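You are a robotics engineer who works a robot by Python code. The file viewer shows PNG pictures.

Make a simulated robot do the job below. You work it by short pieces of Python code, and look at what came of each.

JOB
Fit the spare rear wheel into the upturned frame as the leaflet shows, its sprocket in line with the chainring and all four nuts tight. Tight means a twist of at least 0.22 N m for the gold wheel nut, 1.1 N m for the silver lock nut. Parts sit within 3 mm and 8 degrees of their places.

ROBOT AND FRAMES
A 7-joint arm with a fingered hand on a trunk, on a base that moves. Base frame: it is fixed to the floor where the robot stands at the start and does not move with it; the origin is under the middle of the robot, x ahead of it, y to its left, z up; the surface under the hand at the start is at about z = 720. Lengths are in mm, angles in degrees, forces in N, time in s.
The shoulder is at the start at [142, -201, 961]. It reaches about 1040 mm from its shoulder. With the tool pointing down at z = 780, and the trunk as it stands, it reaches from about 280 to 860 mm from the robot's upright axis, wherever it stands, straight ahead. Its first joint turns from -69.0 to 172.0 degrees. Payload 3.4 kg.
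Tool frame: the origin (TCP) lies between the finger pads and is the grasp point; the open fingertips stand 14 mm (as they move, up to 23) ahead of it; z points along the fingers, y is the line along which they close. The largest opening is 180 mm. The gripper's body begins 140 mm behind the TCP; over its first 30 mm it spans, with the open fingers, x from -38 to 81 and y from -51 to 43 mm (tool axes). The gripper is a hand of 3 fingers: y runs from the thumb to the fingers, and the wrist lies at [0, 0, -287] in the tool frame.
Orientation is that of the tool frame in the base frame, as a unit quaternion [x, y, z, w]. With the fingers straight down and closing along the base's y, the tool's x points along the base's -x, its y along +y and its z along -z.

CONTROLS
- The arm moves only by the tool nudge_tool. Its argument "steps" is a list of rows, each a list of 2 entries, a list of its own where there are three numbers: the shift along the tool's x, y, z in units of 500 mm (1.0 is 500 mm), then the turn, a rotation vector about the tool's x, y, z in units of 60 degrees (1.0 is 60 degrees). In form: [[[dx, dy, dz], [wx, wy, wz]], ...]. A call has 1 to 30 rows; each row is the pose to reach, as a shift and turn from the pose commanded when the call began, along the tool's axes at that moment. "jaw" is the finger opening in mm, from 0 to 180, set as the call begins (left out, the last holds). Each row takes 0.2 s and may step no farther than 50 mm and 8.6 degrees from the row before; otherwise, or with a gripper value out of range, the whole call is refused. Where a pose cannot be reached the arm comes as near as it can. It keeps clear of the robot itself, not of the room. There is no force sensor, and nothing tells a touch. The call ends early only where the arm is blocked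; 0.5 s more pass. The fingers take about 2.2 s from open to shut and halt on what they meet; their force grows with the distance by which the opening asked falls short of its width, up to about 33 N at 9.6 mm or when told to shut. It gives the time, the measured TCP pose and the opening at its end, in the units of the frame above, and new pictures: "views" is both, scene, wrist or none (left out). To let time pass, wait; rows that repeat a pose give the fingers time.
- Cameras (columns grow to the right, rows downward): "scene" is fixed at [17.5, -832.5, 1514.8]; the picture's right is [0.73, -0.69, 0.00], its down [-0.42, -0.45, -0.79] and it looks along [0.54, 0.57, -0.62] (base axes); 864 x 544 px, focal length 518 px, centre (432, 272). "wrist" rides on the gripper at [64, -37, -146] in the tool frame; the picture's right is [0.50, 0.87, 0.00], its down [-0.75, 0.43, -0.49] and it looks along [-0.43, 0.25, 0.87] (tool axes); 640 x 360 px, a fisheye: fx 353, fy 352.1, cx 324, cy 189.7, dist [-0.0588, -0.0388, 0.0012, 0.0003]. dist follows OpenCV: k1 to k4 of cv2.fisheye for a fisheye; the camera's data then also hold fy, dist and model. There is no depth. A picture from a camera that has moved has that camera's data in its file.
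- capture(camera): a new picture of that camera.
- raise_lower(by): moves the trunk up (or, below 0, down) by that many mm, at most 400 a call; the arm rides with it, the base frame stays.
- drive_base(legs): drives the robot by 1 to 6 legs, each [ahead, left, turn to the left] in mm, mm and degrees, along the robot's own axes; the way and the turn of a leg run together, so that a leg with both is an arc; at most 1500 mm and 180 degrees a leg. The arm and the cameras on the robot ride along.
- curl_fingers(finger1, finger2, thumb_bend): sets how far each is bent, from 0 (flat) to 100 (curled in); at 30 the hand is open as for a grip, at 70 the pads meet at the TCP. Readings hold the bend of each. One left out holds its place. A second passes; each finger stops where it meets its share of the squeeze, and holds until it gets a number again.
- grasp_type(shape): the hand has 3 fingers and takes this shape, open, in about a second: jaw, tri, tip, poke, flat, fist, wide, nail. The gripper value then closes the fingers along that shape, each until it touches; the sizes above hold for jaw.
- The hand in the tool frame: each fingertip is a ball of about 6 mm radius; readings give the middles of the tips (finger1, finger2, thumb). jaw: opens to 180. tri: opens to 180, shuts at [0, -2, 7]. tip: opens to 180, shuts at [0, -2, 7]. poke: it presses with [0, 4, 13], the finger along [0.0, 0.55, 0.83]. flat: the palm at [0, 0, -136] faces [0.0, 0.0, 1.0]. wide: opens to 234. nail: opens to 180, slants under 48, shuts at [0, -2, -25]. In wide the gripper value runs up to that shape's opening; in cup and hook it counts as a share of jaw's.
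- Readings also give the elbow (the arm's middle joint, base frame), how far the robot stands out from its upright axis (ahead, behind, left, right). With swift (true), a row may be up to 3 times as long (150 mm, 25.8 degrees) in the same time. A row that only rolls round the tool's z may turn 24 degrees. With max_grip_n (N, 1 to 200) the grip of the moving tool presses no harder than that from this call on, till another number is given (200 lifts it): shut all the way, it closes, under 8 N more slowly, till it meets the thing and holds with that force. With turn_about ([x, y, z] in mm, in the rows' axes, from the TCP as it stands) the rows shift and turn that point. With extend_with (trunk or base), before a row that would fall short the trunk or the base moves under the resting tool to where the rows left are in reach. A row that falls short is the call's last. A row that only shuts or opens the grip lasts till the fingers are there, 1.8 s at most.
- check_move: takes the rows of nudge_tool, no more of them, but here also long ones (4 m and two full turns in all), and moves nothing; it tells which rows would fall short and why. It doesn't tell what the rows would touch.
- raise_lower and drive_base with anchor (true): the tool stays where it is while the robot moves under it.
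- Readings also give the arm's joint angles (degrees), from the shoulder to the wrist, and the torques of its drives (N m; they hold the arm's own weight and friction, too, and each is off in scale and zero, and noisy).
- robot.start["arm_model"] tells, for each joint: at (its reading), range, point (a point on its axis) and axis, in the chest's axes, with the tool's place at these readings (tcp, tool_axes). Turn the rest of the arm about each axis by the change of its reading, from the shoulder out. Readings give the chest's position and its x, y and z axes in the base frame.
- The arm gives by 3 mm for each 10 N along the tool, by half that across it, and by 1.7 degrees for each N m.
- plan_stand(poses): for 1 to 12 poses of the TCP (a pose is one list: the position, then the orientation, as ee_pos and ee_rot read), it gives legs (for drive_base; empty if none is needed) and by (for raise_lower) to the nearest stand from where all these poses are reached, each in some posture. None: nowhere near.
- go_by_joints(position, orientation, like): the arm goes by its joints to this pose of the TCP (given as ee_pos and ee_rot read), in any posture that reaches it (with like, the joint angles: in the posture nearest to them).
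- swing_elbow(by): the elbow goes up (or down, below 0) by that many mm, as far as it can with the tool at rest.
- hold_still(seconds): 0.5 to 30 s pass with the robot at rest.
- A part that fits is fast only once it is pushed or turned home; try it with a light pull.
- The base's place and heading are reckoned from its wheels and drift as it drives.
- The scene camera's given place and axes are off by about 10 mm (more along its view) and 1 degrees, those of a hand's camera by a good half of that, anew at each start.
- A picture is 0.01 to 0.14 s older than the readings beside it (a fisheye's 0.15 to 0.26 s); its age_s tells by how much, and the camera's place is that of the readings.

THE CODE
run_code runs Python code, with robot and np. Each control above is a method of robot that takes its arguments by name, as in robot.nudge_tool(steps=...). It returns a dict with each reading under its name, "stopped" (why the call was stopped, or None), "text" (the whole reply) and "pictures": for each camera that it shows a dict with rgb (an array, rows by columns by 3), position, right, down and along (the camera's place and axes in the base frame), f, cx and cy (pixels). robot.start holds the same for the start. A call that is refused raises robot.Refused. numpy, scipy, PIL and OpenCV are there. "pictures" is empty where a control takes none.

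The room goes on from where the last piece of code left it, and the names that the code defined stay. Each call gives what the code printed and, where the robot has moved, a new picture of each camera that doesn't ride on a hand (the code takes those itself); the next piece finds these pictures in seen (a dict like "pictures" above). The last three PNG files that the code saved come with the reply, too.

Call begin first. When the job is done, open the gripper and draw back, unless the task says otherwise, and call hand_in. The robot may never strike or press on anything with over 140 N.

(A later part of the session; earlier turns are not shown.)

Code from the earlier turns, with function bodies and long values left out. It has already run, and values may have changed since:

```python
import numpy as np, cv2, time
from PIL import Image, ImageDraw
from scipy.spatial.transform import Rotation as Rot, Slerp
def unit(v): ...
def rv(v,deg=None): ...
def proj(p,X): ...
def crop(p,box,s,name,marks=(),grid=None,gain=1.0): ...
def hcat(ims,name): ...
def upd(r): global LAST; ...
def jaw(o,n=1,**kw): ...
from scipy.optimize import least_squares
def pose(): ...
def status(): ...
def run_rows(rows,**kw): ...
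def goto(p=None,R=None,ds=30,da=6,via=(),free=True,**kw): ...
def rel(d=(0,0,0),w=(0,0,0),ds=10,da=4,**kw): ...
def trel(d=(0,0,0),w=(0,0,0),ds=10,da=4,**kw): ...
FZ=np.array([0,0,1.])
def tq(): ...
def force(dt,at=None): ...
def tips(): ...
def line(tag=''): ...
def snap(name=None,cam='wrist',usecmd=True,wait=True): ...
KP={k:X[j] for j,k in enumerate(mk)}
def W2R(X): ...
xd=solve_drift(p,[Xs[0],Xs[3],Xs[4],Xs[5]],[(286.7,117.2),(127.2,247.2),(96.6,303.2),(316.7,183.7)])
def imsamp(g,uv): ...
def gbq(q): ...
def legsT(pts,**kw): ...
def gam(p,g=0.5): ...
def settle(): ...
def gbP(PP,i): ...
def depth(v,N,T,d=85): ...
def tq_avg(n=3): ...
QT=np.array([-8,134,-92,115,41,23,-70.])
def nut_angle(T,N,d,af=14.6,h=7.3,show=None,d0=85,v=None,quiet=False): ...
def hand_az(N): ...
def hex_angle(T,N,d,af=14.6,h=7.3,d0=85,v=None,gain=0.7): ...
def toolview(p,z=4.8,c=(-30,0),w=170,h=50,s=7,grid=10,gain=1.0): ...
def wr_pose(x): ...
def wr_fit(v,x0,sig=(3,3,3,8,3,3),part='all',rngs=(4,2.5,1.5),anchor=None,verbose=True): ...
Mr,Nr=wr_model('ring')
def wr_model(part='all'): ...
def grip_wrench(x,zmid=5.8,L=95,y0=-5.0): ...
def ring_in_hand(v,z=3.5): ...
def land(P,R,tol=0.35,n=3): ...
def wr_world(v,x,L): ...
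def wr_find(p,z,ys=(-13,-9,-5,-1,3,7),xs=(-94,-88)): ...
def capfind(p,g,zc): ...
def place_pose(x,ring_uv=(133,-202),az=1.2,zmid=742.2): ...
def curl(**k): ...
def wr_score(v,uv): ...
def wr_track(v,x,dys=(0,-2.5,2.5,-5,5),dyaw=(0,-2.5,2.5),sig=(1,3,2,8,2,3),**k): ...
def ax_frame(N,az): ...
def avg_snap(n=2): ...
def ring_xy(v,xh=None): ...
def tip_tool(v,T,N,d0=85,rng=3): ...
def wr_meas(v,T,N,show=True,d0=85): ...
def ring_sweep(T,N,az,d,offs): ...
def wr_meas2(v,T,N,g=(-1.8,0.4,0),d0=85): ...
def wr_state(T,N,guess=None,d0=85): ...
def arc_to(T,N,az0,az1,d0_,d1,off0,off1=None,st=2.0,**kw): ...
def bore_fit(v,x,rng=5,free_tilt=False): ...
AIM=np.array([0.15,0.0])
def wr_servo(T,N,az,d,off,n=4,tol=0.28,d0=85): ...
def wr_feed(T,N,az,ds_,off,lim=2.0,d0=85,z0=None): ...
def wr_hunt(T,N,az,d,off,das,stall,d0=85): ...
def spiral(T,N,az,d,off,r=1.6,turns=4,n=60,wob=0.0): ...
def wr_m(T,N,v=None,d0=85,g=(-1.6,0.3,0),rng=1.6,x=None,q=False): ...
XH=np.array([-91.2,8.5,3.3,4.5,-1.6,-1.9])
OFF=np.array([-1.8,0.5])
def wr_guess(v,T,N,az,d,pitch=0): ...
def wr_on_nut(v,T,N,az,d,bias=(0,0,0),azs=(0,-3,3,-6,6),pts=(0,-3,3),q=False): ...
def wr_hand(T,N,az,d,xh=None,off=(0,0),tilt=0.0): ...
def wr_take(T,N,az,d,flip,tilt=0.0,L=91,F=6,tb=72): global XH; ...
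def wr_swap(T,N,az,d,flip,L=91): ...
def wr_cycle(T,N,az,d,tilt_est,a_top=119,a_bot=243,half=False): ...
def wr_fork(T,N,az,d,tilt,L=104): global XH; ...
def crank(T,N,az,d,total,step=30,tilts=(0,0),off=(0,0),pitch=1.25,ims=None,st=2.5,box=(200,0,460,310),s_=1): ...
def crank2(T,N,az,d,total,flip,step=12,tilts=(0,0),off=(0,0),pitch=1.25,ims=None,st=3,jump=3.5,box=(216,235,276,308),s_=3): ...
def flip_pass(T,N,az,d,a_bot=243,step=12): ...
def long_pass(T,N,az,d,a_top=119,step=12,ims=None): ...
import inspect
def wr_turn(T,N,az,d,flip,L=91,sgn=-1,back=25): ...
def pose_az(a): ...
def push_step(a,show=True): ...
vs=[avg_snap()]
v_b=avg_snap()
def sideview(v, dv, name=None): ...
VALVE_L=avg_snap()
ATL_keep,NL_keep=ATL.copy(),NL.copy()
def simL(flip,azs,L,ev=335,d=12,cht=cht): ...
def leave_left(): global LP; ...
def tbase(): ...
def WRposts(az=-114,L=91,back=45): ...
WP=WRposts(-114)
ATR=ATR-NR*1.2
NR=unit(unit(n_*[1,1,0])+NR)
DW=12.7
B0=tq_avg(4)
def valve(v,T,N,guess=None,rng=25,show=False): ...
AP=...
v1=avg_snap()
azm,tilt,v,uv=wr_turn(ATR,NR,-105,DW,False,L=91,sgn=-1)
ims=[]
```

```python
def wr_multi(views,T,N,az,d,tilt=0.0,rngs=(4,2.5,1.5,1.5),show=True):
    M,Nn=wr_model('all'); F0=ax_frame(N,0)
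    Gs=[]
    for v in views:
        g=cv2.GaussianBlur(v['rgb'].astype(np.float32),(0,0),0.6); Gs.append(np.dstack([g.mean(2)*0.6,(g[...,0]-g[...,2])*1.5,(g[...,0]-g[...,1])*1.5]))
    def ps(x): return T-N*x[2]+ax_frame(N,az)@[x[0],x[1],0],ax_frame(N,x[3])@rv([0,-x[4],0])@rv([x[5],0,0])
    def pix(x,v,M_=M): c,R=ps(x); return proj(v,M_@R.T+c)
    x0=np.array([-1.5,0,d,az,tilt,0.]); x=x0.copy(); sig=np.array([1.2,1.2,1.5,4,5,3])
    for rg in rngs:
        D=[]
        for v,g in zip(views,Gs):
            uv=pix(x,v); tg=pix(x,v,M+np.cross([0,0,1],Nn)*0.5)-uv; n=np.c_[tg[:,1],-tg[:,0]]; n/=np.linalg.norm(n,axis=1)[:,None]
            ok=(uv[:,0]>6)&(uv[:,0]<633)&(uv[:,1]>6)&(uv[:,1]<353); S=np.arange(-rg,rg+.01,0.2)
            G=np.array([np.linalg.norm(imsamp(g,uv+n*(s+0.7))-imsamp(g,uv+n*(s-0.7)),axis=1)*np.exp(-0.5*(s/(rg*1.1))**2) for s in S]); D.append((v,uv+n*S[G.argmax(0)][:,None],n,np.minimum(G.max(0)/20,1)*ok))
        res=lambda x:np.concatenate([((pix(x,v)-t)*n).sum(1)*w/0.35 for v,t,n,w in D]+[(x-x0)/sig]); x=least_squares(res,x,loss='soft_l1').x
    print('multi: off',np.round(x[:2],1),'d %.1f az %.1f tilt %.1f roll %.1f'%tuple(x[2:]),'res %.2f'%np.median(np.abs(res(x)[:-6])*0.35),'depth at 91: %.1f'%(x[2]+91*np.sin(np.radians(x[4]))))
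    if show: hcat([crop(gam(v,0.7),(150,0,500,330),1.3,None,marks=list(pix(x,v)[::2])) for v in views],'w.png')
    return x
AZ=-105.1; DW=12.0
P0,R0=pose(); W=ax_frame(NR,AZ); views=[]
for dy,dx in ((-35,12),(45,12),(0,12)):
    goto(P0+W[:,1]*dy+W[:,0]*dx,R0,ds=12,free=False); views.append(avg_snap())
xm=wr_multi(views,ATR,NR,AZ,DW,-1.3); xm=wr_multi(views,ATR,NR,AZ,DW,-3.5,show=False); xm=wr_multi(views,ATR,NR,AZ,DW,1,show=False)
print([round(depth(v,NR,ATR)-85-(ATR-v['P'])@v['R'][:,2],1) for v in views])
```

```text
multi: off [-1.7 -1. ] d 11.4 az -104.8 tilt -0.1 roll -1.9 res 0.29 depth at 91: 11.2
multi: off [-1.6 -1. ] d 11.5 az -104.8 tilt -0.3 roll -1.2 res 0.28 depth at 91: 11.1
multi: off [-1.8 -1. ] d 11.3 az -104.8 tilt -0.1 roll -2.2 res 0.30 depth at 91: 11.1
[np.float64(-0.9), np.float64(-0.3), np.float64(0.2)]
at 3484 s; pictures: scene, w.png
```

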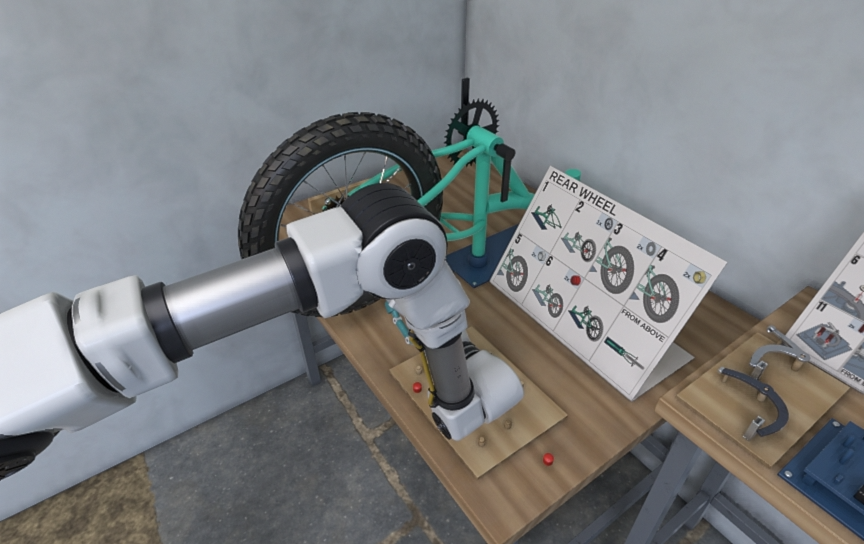

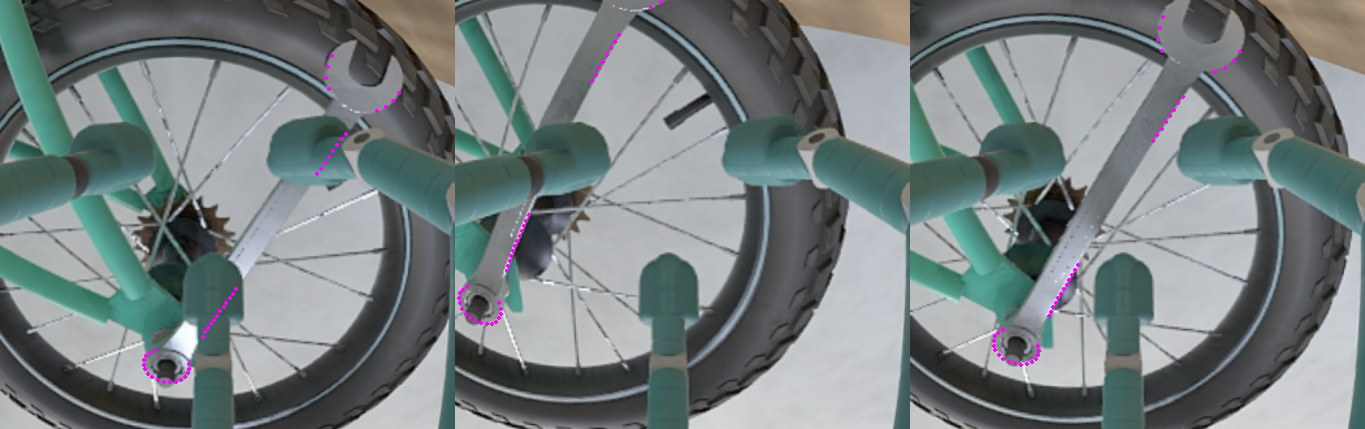

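```python
AZ=-105.4; DW=11.3
B0=tq_avg(2)
wr_take(ATR,NR,AZ,DW,False,tilt=-0.2,L=91,F=6,tb=71.5); print(XH)
v=avg_snap(); x,uv=wr_track(v,XH); XH=x.copy()
crop(gam(v,0.7),(180,0,460,310),2.5,'w.png',marks=list(uv[::3]))
```

```text
cmd [ 457.46 -314.42  881.75] dev [ 1.64 -0.18 -0.35] tq [-1.27 17.78  1.23 -2.46 -0.47  0.57  0.04] tips [ 19.1  11.9   6.8 -19.8  11.7   7.6  -0.4  -9.6   7.8] o 14.4
[-91.    0.6   4.3   0.    0.    0. ]
wrench ring [-92.4   -0.98   6.25] roll,pitch,yaw [-12.9   0.4   0.7] res 0.45 at x=0: [0.02 0.95 8.99] L 92.4
at 3491 s; pictures: scene, w.png
```

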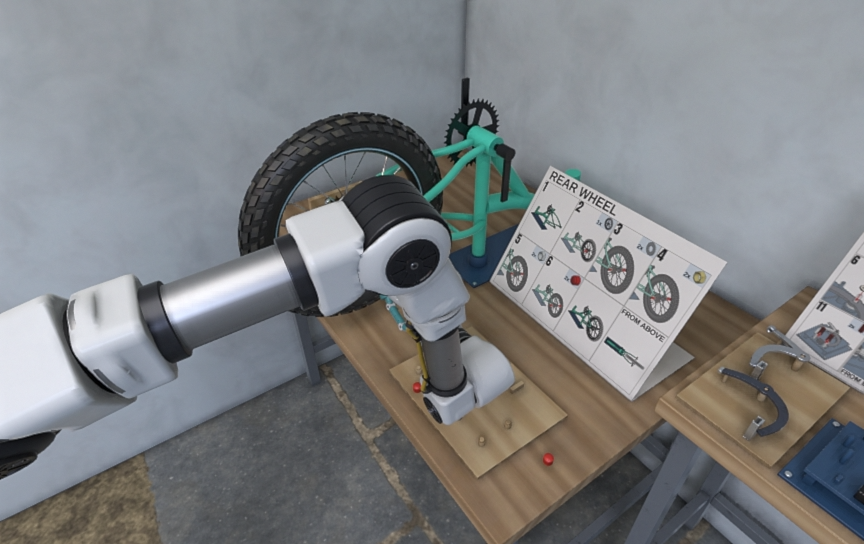

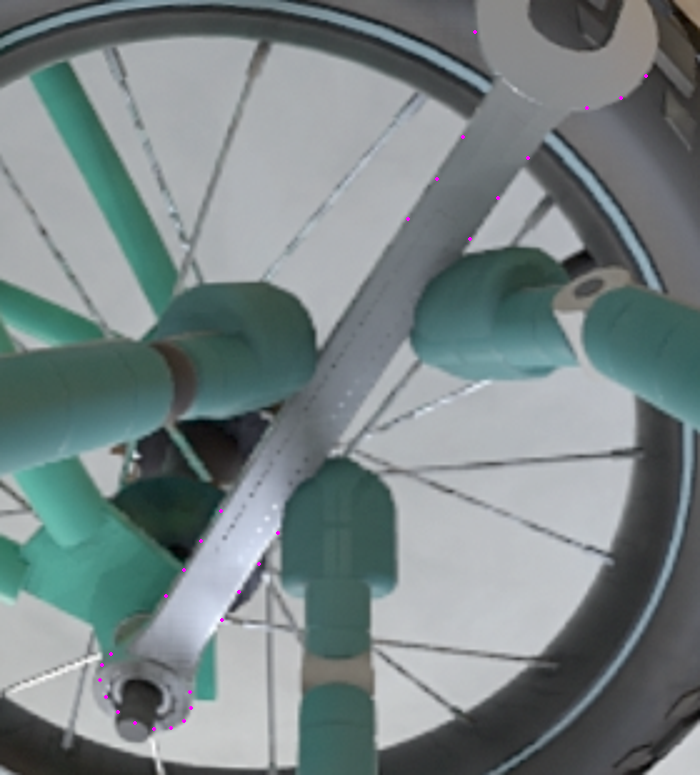

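```python
rel([0,0,0],max_grip_n=9); curl(thumb_bend=73); line()
dy=(tips()[:2,1].mean()+tips()[2,1])/2-1.1; print('dy',dy); 
if abs(dy)>0.7: trel([0,-dy,0])
t0=tq_avg(2); W=ax_frame(NR,AZ); print('F',np.round(W.T@force(t0-B0),1)); ims=[]
for i in range(6):
    rel(NR*1.5); t=tq(); v=snap(); f=W.T@force(t-t0); print(i,np.round(f,1),np.round(tips()[:,1],1)); ims.append(crop(gam(v,0.7),(205,235,275,310),3,None))
    if abs(f[2])>3.5: break
hcat(ims,'w.png'); v=avg_snap(); x,uv=wr_track(v,XH)
```

```text
cmd [ 457.46 -314.42  881.75] dev [ 2.14 -0.28 -0.25] tq [-1.69 17.51  1.14 -2.06 -0.83  0.6   0.03] tips [ 18.2  12.6   7.  -19.8  11.7   7.6   0.3  -9.8   8.1] o 13.9
dy 0.07499999999999885
F [ 0.2 -3.9 -1.8]
0 [ 0.3 -0.5  2.4] [12.6 11.7 -9.8]
1 [0.  0.  2.4] [12.6 11.7 -9.8]
2 [-0.  -0.9  3.8] [12.6 11.7 -9.8]
wrench ring [-92.74  -1.34   6.37] roll,pitch,yaw [-0.5  1.   1.1] res 0.34 at x=0: [0.06 0.54 8.22] L 92.8
at 3496 s; pictures: scene, w.png
```

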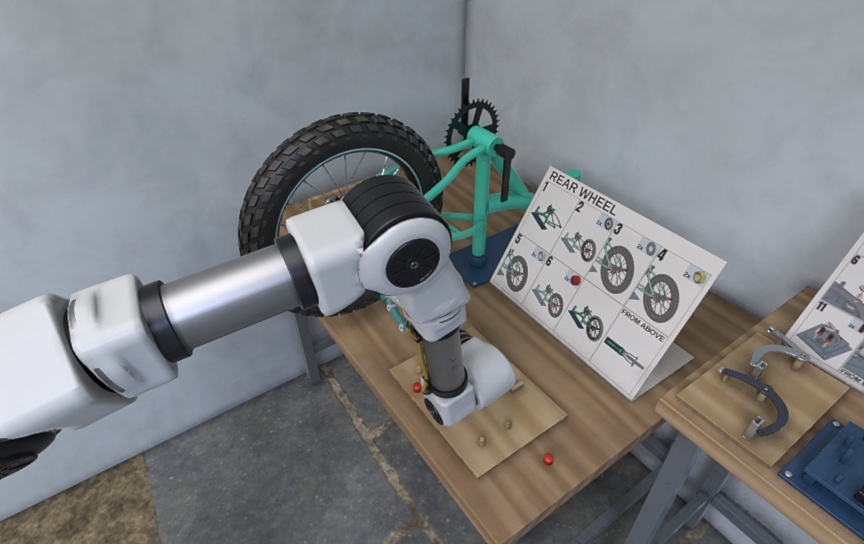

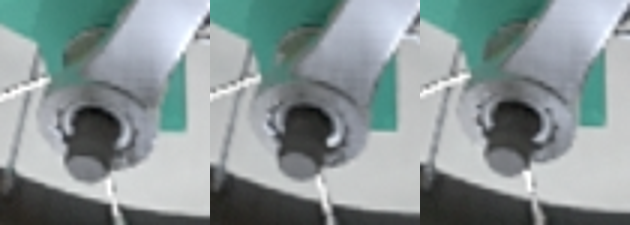

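```python
def swing(T,N,deg,adv=0.0,n=None):
    P,R=pose(); n=n or max(2,int(abs(deg)/1.5)); rows=[]
    for t in np.arange(1,n+1)/n:
        Q=rv(-N*deg*t); rows.append((T+Q@(P-T)-N*adv*t,Q@R))
    return run_rows(rows)
swing(ATR,NR,-4,adv=1.0); t0=tq_avg(2); print('F',np.round(W.T@force(t0-B0),1)); line(); ims=[]
for i in range(6):
    rel(NR*1.5); t=tq(); v=snap(); f=W.T@force(t-B0); x,uv=wr_track(v,x,dys=(0,),dyaw=(0,),verbose=False); print(i,np.round(f,1),np.round(tips()[:,1],1),np.round(x,1),'ring d',round(-(v['P']+v['R']@x[:3]-ATR)@NR,1)); ims.append(crop(gam(v,0.7),(205,235,275,310),3,None))
    if abs(f[2])>4.5 or x[2]>9: break
hcat(ims,'w.png')
```

```text
F [ 0.   0.2 -1.4]
 cmd [ 462.59 -319.23  883.53] dev [-0.99 -0.07 -0.73] tq [-1.75 18.22  1.15 -4.31  0.32  0.72  0.03] tips [ 19.3  14.9   7.3 -18.6  13.    7.2  -0.2  -7.    6.5] o 14.0
Traceback (most recent call last):
  File "code410", line 8, in <module>
    rel(NR*1.5); t=tq(); v=snap(); f=W.T@force(t-B0); x,uv=wr_track(v,x,dys=(0,),dyaw=(0,),verbose=False); print(i,np.round(f,1),np.round(tips()[:,1],1),np.round(x,1),'ring d',round(-(v['P']+v['R']@x[:3]-ATR)@NR,1)); ims.append(crop(gam(v,0.7),(205,235,275,310),3,None))
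                                                           ~~~~~~~~^^^^^^^^^^^^^^^^^^^^^^^^^^^^^^^^^^^^^^
  File "code331", line 7, in wr_track
    x1,uv=wr_fit(v,x+[0,dy-np.radians(dw)*91,0,0,0,dw],sig=sig,verbose=False,**k); s=wr_score(v,uv)
          ~~~~~~^^^^^^^^^^^^^^^^^^^^^^^^^^^^^^^^^^^^^^^^^^^^^^^^^^^^^^^^^^^^^^^^^
TypeError: wr_fit() got multiple values for keyword argument 'verbose'
at 3499 s; pictures: scene
```

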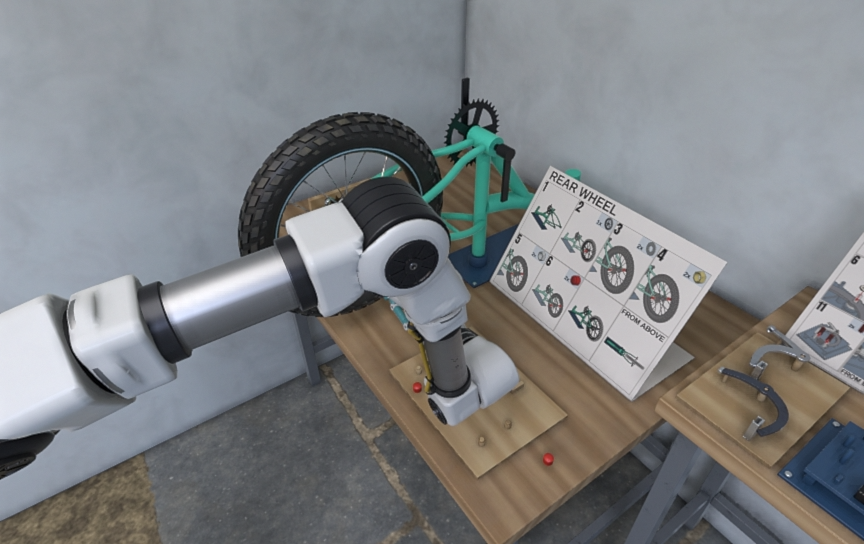

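```python
swing(ATR,NR,-1.5); ims=[]; x=x+[0,2.5,0,0,0,0]
for i in range(6):
    rel(NR*1.5); t=tq(); v=snap(); f=W.T@force(t-B0); x,uv=wr_fit(v,x,sig=(1,3,2,8,2,3),verbose=False); print(i,np.round(f,1),np.round(tips()[:,1],1),np.round(x,1),'ring d',round(-(v['P']+v['R']@x[:3]-ATR)@NR,1)); ims.append(crop(gam(v,0.7),(205,235,275,310),3,None,marks=list(uv[:len(Mr):3])))
    if abs(f[2])>4.5 or x[2]>9.5: break
hcat(ims,'w.png')
```

```text
0 [ 0.8 -0.9  1.4] [14.7 13.  -7.1] [-92.5  -2.2   7.9  13.    8.7   1.6] ring d 8.6
1 [ 0.9 -0.4  0.5] [14.7 13.  -7.1] [-92.7  -1.8  11.    6.8   6.6   2.4] ring d 9.9
at 3502 s; pictures: scene, w.png
```

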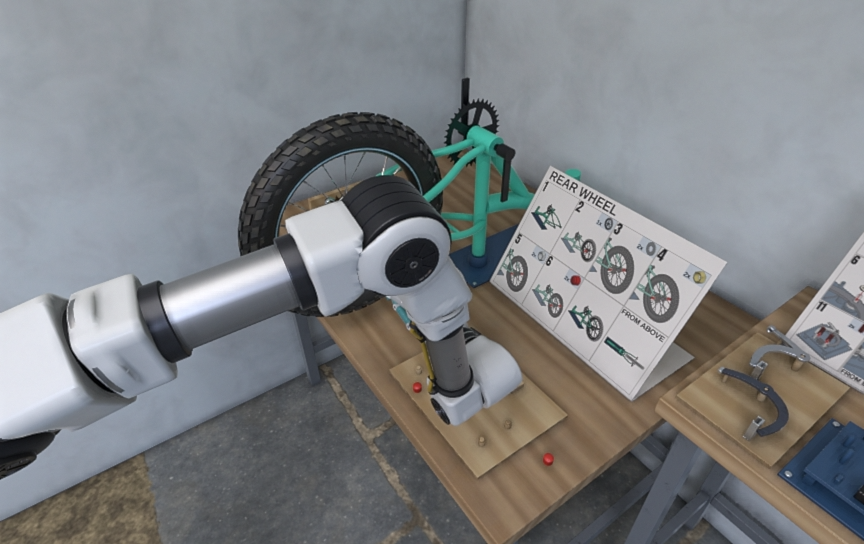

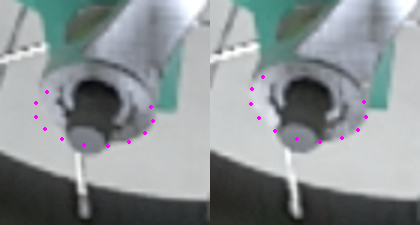

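```python
v=avg_snap(3); line(); print('hand az',hand_az(NR),'TCP d',-(v['P']-ATR)@NR)
azm,tilt,C,Wm,uv=wr_on_nut(v,ATR,NR,-108,11,bias=(-1.8,0,0),pts=(0,3,6,-3))
c=v['R'].T@(C-v['P']); e=Rot.from_matrix(v['R'].T@Wm).as_euler('ZYX',degrees=True); print(np.round(c,1),np.round(e[::-1],1))
hcat([crop(gam(v,0.7),(180,0,460,310),2.5,None,marks=list(uv[::3])),crop(gam(v,0.7),(205,235,275,310),8,None)],'w.png')
```

```text
cmd [ 463.74 -324.13  884.31] dev [-1.34 -0.87  0.49] tq [-1.98 19.12  1.18 -3.71  0.25  0.86 -0.05] tips [ 18.9  14.7   7.5 -18.6  13.    7.2  -0.1  -7.1   7.2] o 14.6
hand az -110.90012592395718 TCP d -1.6206963755473858
wrench az -108.5 tilt inward -6.5 ring off [-1.6  0.7 12.6] score 21.32
[-92.5  -1.1  13.7] [1.3 6.1 2.4]
at 3502 s; pictures: w.png
```

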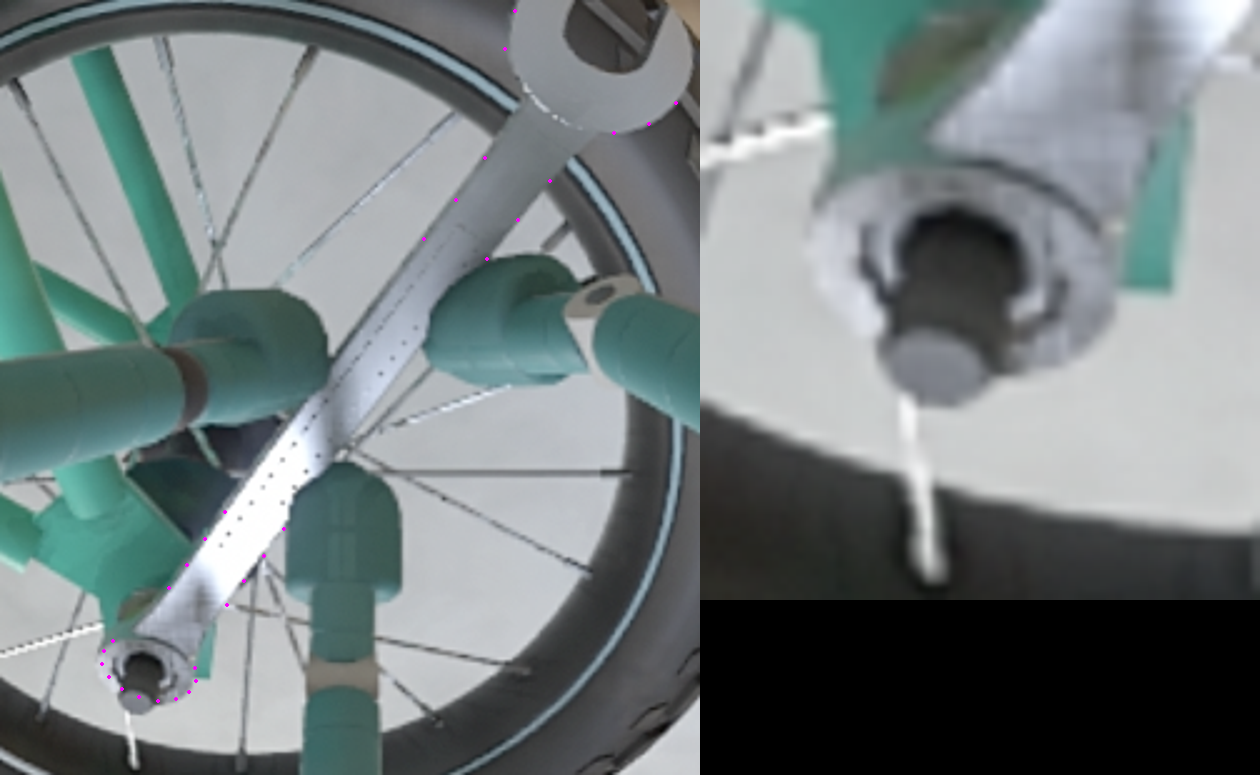

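```python
rel(-NR*8,ds=3); v=avg_snap(); 
def wstate(v=None,az=-108,d=12,pts=(0,3,-3),q=False,T=None,N=None):
    T=ATR if T is None else T; N=NR if N is None else N; v=avg_snap() if v is None else v
    azm,tilt,C,Wm,uv=wr_on_nut(v,T,N,az,d,bias=(-1.8,0,0),pts=pts,azs=(0,-2.5,2.5),q=True); c=v['R'].T@(C-v['P']); e=Rot.from_matrix(v['R'].T@Wm).as_euler('ZYX',degrees=True)[::-1]
    f=ax_frame(N,azm).T@force(tq()-B0)
    if not q: print('hand az %.1f wrench az %.1f tilt %.1f ring'%(hand_az(N),azm,tilt),np.round(ax_frame(N,azm).T@(C-T),1),'in hand',np.round(c,1),np.round(e,1),'F',np.round(f,1),'tips',np.round(tips()[:,1],1))
    return azm,tilt,np.r_[c,e],uv,v
o=wstate(v); ims=[crop(gam(v,0.7),(205,235,275,310),3,None)]
for i in range(4):
    swing(ATR,NR,-2); o=wstate(az=o[0]-1.5); ims.append(crop(gam(o[4],0.7),(205,235,275,310),3,None))
hcat(ims,'w.png')
```

```text
hand az -110.9 wrench az -107.5 tilt -1.7 ring [-2.3  0.3 11.2] in hand [-92.5  -2.    4.6] [4.3 1.5 3.4] F [ 1.1 -0.3 -2.5] tips [15.8 14.  -5.8]
hand az -112.9 wrench az -109.3 tilt -2.1 ring [-1.9 -0.1 12.7] in hand [-92.4  -1.4   5.9] [4.8 2.  3.3] F [ 1.5 -0.1 -1.7] tips [17.4 14.  -5.8]
hand az -114.9 wrench az -111.6 tilt -1.8 ring [-2.6  0.2 12. ] in hand [-92.3  -1.3   5.3] [4.6 1.7 3.3] F [ 1.6  0.5 -2.7] tips [17.4 14.  -5.8]
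hand az -116.9 wrench az -113.1 tilt -1.2 ring [-2.   0.3 11.5] in hand [-92.3  -1.9   4.6] [5.3 0.9 3.8] F [ 1.3  0.3 -2.5] tips [17.4 14.  -5.8]
hand az -118.9 wrench az -115.4 tilt -2.3 ring [-1.9  0.1 12.7] in hand [-92.6  -1.5   5.3] [5.6 2.  3.4] F [ 0.6  1.  -2.2] tips [17.4 14.  -5.8]
at 3509 s; pictures: scene, w.png
```

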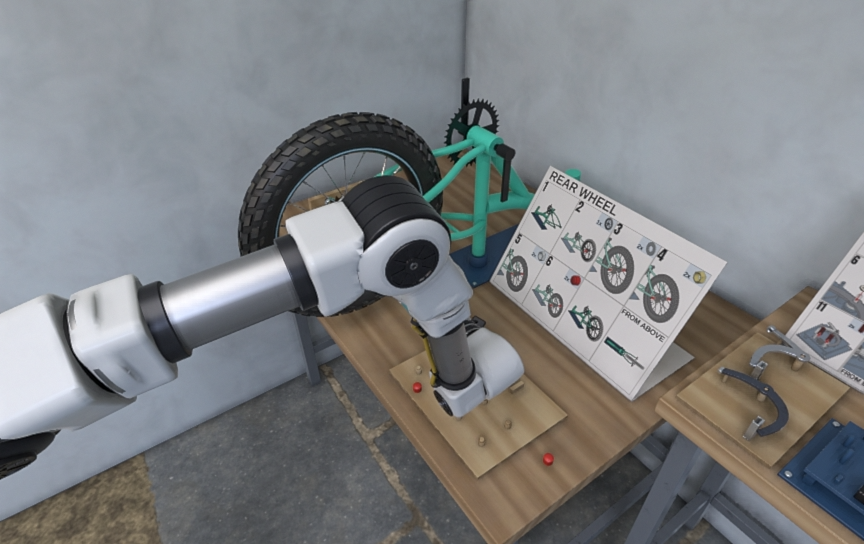

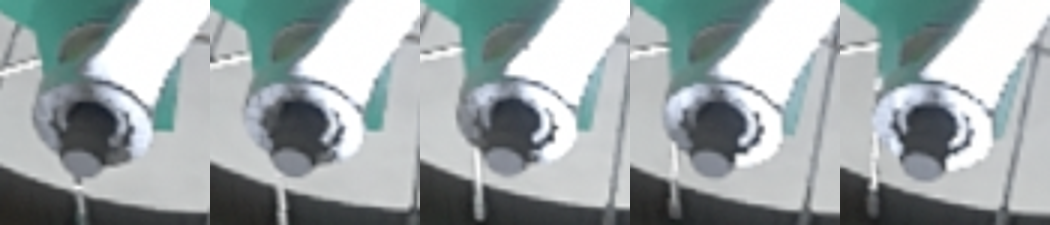

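```python
swing(ATR,NR,2.5); P,R=pose(); goto(P,R@rv([0,0,3.2]),da=1.5,free=False); o=wstate(az=-112.5)
P,R=pose(); rows=[(P+NR*k,R) for k in (1,2.5,4.5,7,9)]
run_rows(rows); o2=wstate(az=o[0],d=6,pts=(0,3,6)); o3=wstate(o2[4],az=o[0],d=12,pts=(0,3,6))
hcat([crop(gam(o[4],0.7),(205,235,275,310),6,None),crop(gam(o2[4],0.7),(205,235,275,310),6,None)],'w.png')
```

```text
hand az -113.2 wrench az -112.5 tilt -2.8 ring [-1.6  0.4 12.8] in hand [-92.3   2.8   5.3] [5.9 2.6 0.7] F [ 1.4  0.4 -1.5] tips [15.8 15.  -5.7]
hand az -113.2 wrench az -113.3 tilt -5.1 ring [-2.2  1.6  6.4] in hand [-92.5   4.1   8.1] [ 9.7  4.9 -0.1] F [ 0.8  0.8 -1.7] tips [15.8 15.  -5.7]
hand az -113.2 wrench az -112.6 tilt -4.3 ring [-2.1  2.5 12.4] in hand [-92.4   5.   14.1] [11.9  4.2  0.6] F [ 0.8  0.8 -1.7] tips [15.8 15.  -5.7]
at 3514 s; pictures: scene, w.png
```

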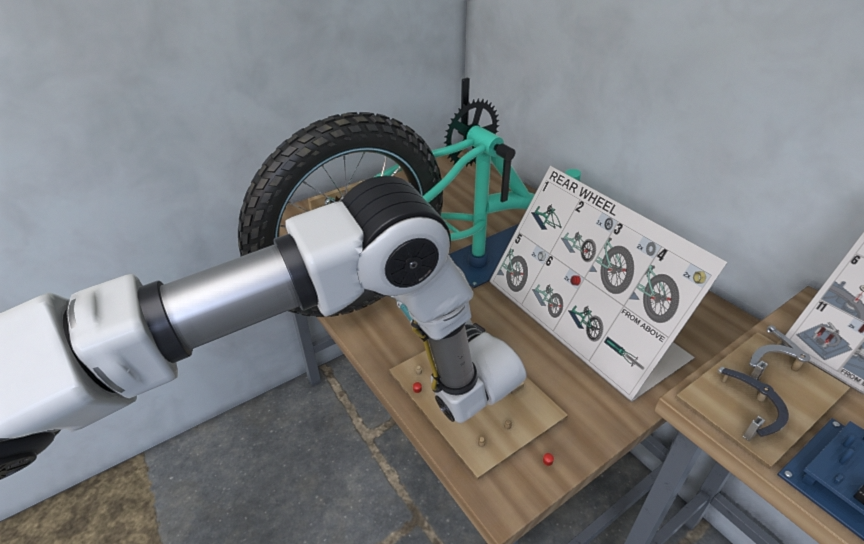

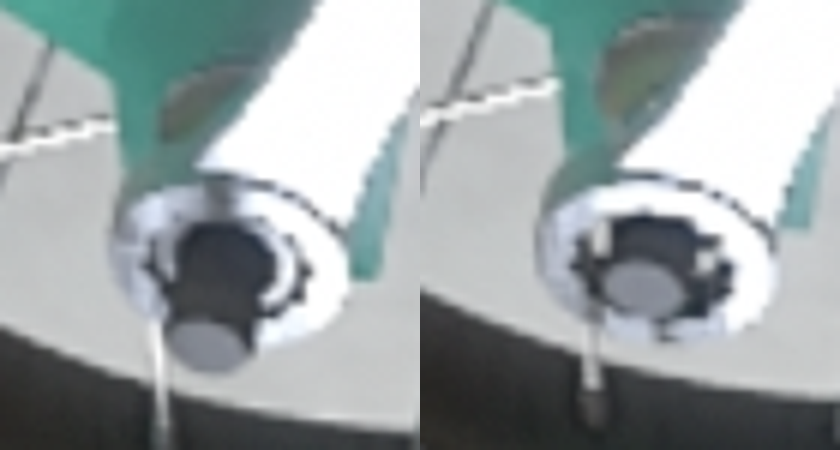

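```python
P,R=pose(); run_rows([(P+NR*k,R) for k in (2,5,9,14,20,26,30)]); line()
v=avg_snap(3); x,uv=wr_track(v,np.array([-92.4,4,7,7,3.5,0.])); XH=x.copy()
hcat([crop(gam(v,0.7),(180,0,460,310),2.5,None,marks=list(uv[::3])),crop(gam(v,0.7),(215,190,295,300),7,None)],'w.png')
print(AIM,OFF)
```

```text
cmd [ 464.44 -356.15  887.66] dev [-0.34 -0.45  0.14] tq [-2.71 19.61  0.3  -4.66  0.59  1.    0.08] tips [ 19.7  15.8   8.1 -19.6  15.    6.5  -0.3  -5.7   6.7] o 14.1
wrench ring [-92.48   3.37   5.21] roll,pitch,yaw [4.7 1.7 0.7] res 0.29 at x=0: [0.11 4.14 5.87] L 92.5
[0.15 0.  ] [-1.8  0.5]
at 3516 s; pictures: scene, w.png
```

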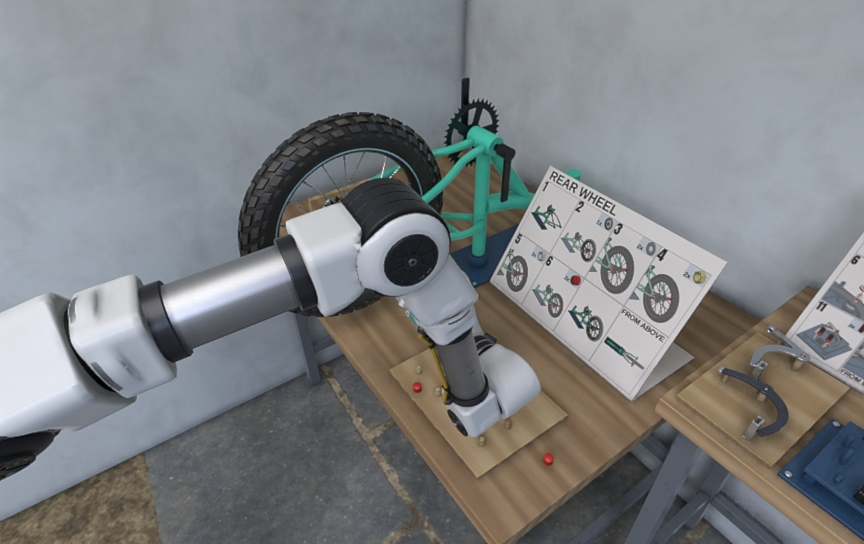

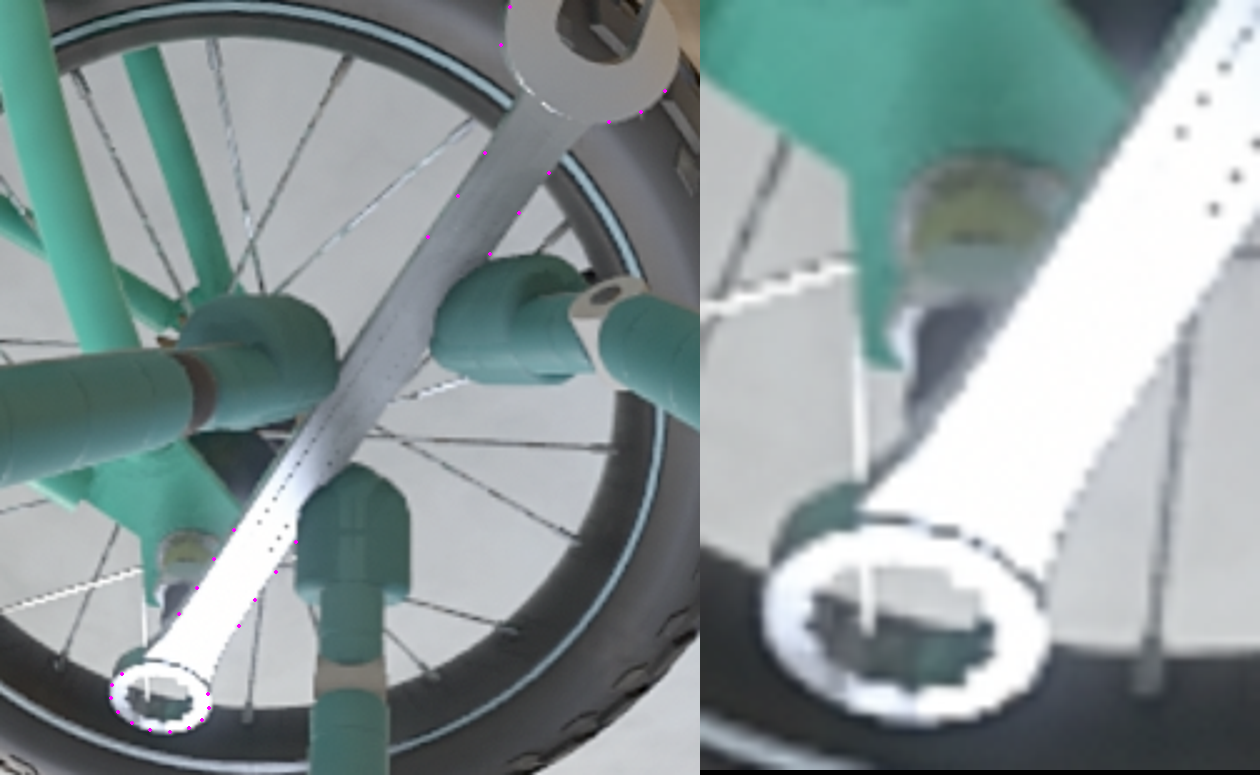

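```python
P0,R0=pose(); ims=[]
def axv(x,T_,N_,d,r=14,g=0.55):
    F0=ax_frame(N_,0); gx,gy=np.meshgrid(np.arange(-r,r,0.08),np.arange(-r,r,0.08)); X=T_-N_*d+gx[...,None]*-F0[:,0]+gy[...,None]*-F0[:,1]
    uvv=proj(x,X.reshape(-1,3)).reshape(*gx.shape,2).astype(np.float32); return Image.fromarray(cv2.remap(gam(x,g)['rgb'],uvv[...,0],uvv[...,1],cv2.INTER_CUBIC))
for dx,dy in ((-40,28),(-140,38)):
    goto(P0+R0@[dx,dy,0],R0,ds=12,free=False); v=avg_snap(3); th,im,z=hex_angle(ATR,NR,14.8,v=v); print(th,z,(hand_az(NR)+th)%60); ims+=[im,axv(v,ATR,NR,15.5)]
hcat(ims,'w.png'); print(valve(v,ATR,NR,-80)); line()
```

```text
-8.0 12.8 58.79984902389387
-24.0 12.8 42.79984902389387
(nan, -99.0)
 cmd [ 376.91 -334.88 1001.37] dev [-0.41  0.68 -0.57] tq [-3.89 16.73  2.15 -3.29  0.21  0.99  0.08] tips [ 19.7  15.8   8.1 -19.6  15.    6.5  -0.3  -5.7   6.7] o 14.1
at 3521 s; pictures: scene, w.png
```

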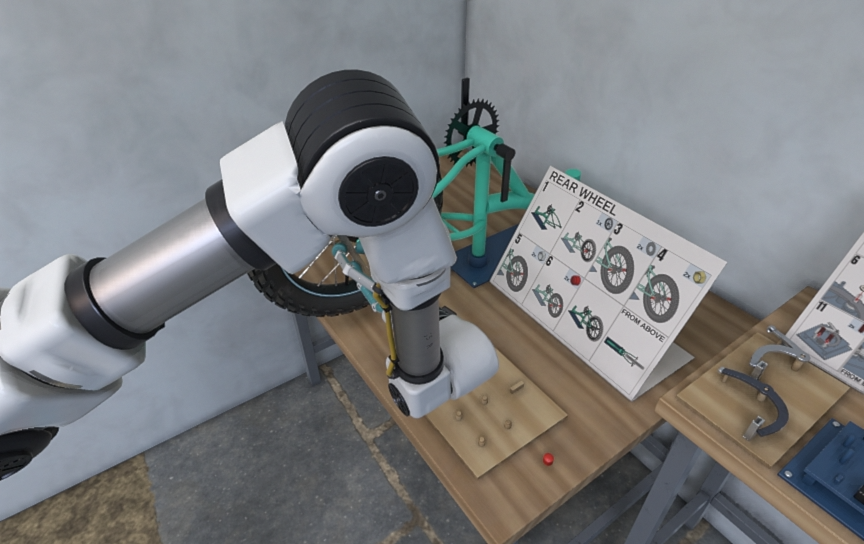

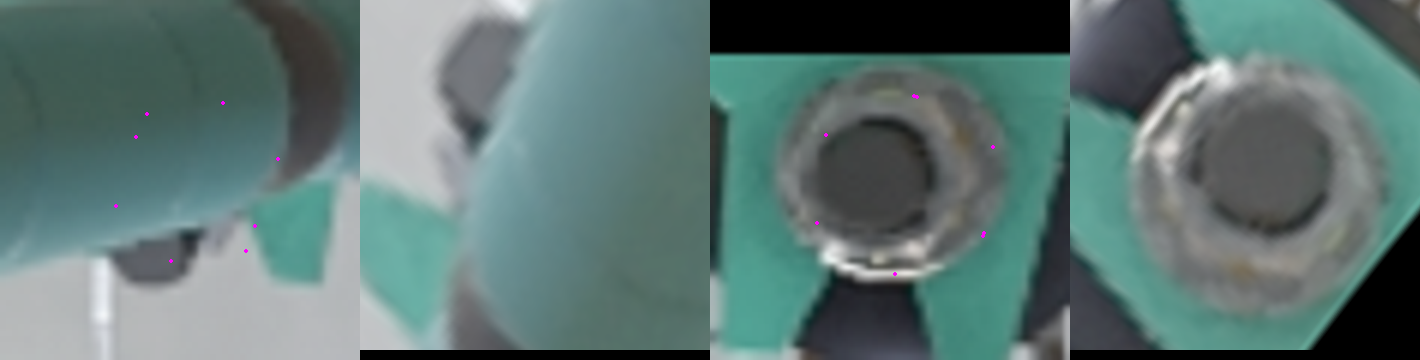

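```python
goto(P0+NR*12,R0,ds=12,free=False)
def trk():
    global XH
    v=avg_snap(); x,uv=wr_track(v,XH,dys=(0,-2,2),dyaw=(0,)); print('   tips',np.round(tips()[:,1],1)); 
    if abs(x[3])>20 or tips()[:2,1].mean()-tips()[2,1]<17: raise Exception('wrench moved')
    XH=x.copy(); return crop(gam(v,0.7),(180,0,460,310),1.2,None,marks=list(uv[::3]))
ims=[]
for i in (3,2,1,0): gbP(WP,i); ims.append(trk())
gbq(QT); ims.append(trk()); hcat(ims[1:],'w.png')
```

```text
t 3525.0 pos [ 459.4 -367.9  886.3] z [ 0.23  0.97 -0.  ] y [-0.89  0.21 -0.41] dev [-0.17  1.28 -0.52] [-0.    0.06  0.04] open 14.1 q [39.0, 103.8, -128.9, 88.7, 82.9, 95.8, -102.2] elbow [232.6, -571.6, 1217.3]
wrench ring [-92.13   3.42   5.26] roll,pitch,yaw [4.2 0.8 1. ] res 0.33 at x=0: [0.05 4.72 7.53] L 92.1
   tips [15.8 15.  -5.7]
t 3527.1 pos [ 440.4 -421.7  873.8] z [ 0.2   0.83 -0.53] y [-0.94  0.   -0.34] dev [ 0.09 -1.05  1.73] [ 0.16  0.09 -0.24] open 14.1 q [17.6, 120.6, -112.7, 101.8, 72.8, 69.5, -96.5] elbow [201.0, -558.4, 1336.8]
wrench ring [-92.39   3.58   5.46] roll,pitch,yaw [4.6 0.9 0.8] res 0.28 at x=0: [0.06 4.65 7.46] L 92.4
   tips [15.8 15.  -5.7]
t 3529.1 pos [ 423.7 -467.1  850.8] z [ 0.11  0.46 -0.88] y [-0.97 -0.14 -0.19] dev [-0.32  1.09  0.71] [ 0.04 -0.18 -0.31] open 14.1 q [11.0, 131.0, -103.6, 106.4, 53.1, 42.1, -78.2] elbow [168.1, -532.5, 1399.6]
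wrench ring [-91.86   3.55   5.59] roll,pitch,yaw [ 3.7 -0.1  1.1] res 0.12 at x=0: [-0.    5.1   9.22] L 91.9
   tips [15.8 15.  -5.7]
t 3531.5 pos [ 415.5 -501.   829.5] z [ 0. -0. -1.] y [-0.98 -0.19 -0.  ] dev [-0.53  1.27 -0.6 ] [-0.06 -0.1   0.06] open 13.7 q [6.0, 131.3, -92.2, 97.7, 1.7, 33.2, -26.2] elbow [174.0, -505.6, 1402.9]
wrench ring [-92.27   3.38   8.14] roll,pitch,yaw [11.3  3.9  0.5] res 0.29 at x=0: [0.24 3.49 5.33] L 92.5
   tips [15.8 14.9 -5.7]
t 3533.7 pos [ 362.9 -526.7  807. ] z [ 0.03 -0.   -1.  ] y [-0.95 -0.3  -0.03] dev [-0.24 -0.63  0.05] [-0.15 -0.16 -0.07] open 13.7 q [-4.9, 134.3, -93.6, 115.5, 37.8, 21.6, -68.0] elbow [174.3, -457.7, 1413.5]
wrench ring [-92.31   4.3    9.15] roll,pitch,yaw [9.6 3.2 0.3] res 0.26 at x=0: [0.2  4.27 7.4 ] L 92.5
   tips [16.3 14.9 -5.7]
at 3534 s; pictures: scene, w.png
```

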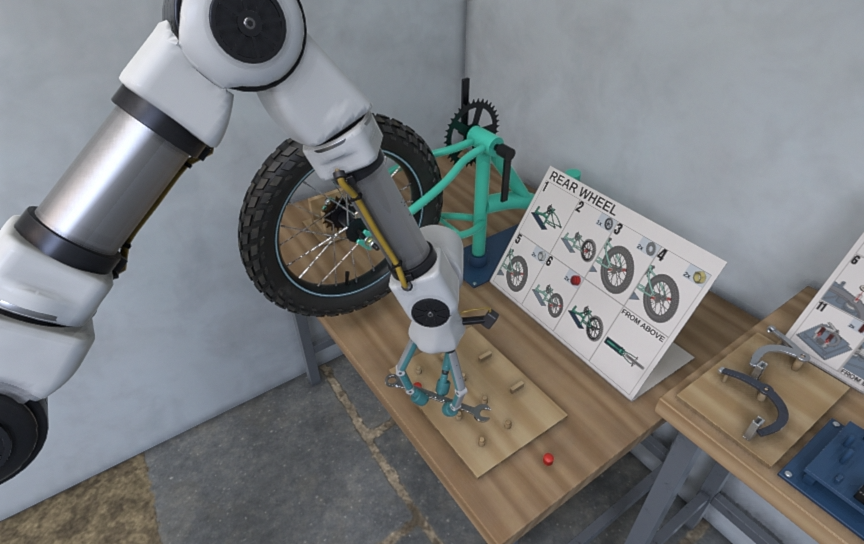

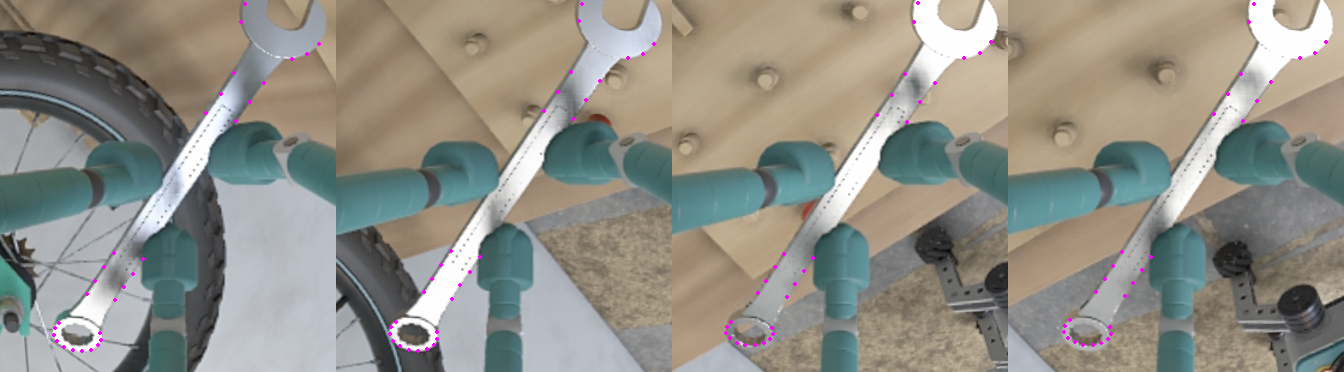

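```python
va=avg_snap(3); upd(robot.hold_still(seconds=6)); vb=avg_snap(3)
for v in (va,vb): x,uv=wr_track(v,XH,dys=(0,-2,2),dyaw=(0,))
def shift(a,b,box):
    x0,y0,x1,y1=box; A=a['rgb'][y0:y1,x0:x1].mean(2).astype(np.float32); B=b['rgb'][y0:y1,x0:x1].mean(2).astype(np.float32); return np.round(cv2.phaseCorrelate(A,B,cv2.createHanningWindow(A.shape[::-1],cv2.CV_32F))[0],2)
print(shift(va,vb,(220,250,270,300)),shift(va,vb,(375,0,455,60)))
hcat([crop(va,(215,240,285,310),6,None),crop(vb,(215,240,285,310),6,None)],'w.png'); line()
```

```text
wrench ring [-92.3    4.49   9.36] roll,pitch,yaw [9.  3.1 0.3] res 0.28 at x=0: [0.19 4.44 7.82] L 92.4
wrench ring [-92.29   4.44   9.29] roll,pitch,yaw [9.  3.1 0.3] res 0.27 at x=0: [0.19 4.42 7.77] L 92.4
[-0.01 -0.02] [0.01 0.01]
 cmd [ 363.14 -526.07  806.95] dev [-0.34 -0.93 -0.35] tq [ 1.74 19.47 -1.88 -5.11  0.61 -0.03  0.1 ] tips [ 19.6  16.3   8.2 -18.5  14.9   7.7  -0.3  -5.7   6.7] o 13.7
at 3541 s; pictures: scene, w.png
```

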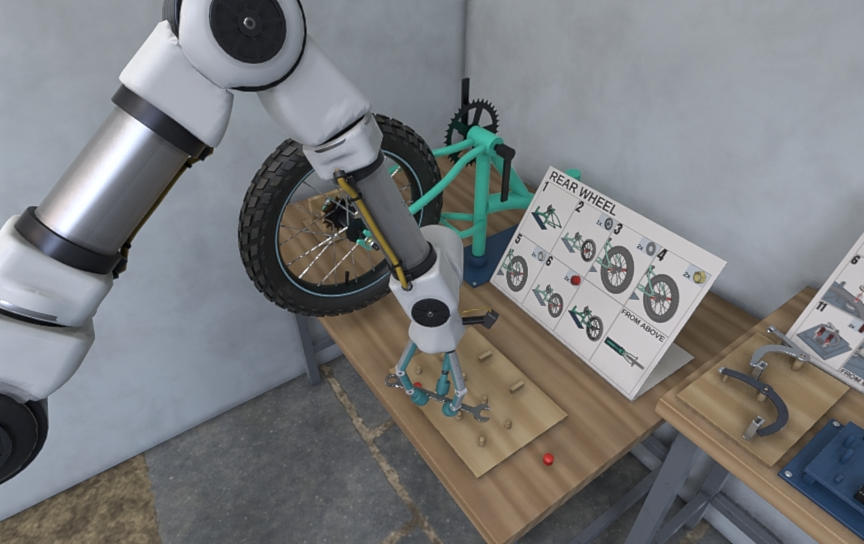

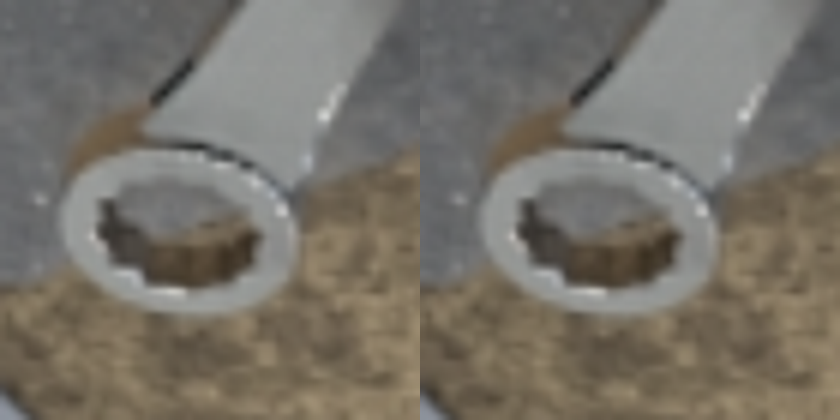

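```python
xb,s1,uvb=bore_fit(vb,x,rng=3,free_tilt=True); print(np.round(xb,1),s1); XH=x.copy()
XD_R=xd.copy()
r=legsT([(-1085,tbase()[1]),(-1085,178),(-710,178)]); print(r['stopped']); settle(); line()
im=trk(); p=snap(); crop(p,(0,0,640,360),2,'w.png',marks=[proj(p,W2R(KP['standc']))]); print(proj(p,W2R(KP['standc'])))
```

```text
[-92.3   3.6   6.1   2.    3.1  -0.1] 1.2763566970825195
base [-187.4, 111.1, 77.8] None
true base [-702.6  169.7   82.3]
None
settle dev [-0.88  1.47  0.66]
 cmd [516.85  24.65 813.51] dev [-0.05  0.05 -0.21] tq [ 2.09 19.7  -2.56 -5.01  0.69 -0.2   0.06] tips [ 19.6  16.3   8.2 -18.5  14.9   7.7  -0.3  -5.7   6.7] o 13.7
wrench ring [-91.63   3.71  10.56] roll,pitch,yaw [-6.7 -1.4  1.6] res 0.27 at x=0: [-0.1   6.68 16.27] L 91.7
   tips [16.3 14.9 -5.7]
[231.99  89.98]
at 3552 s; pictures: scene, w.png
```

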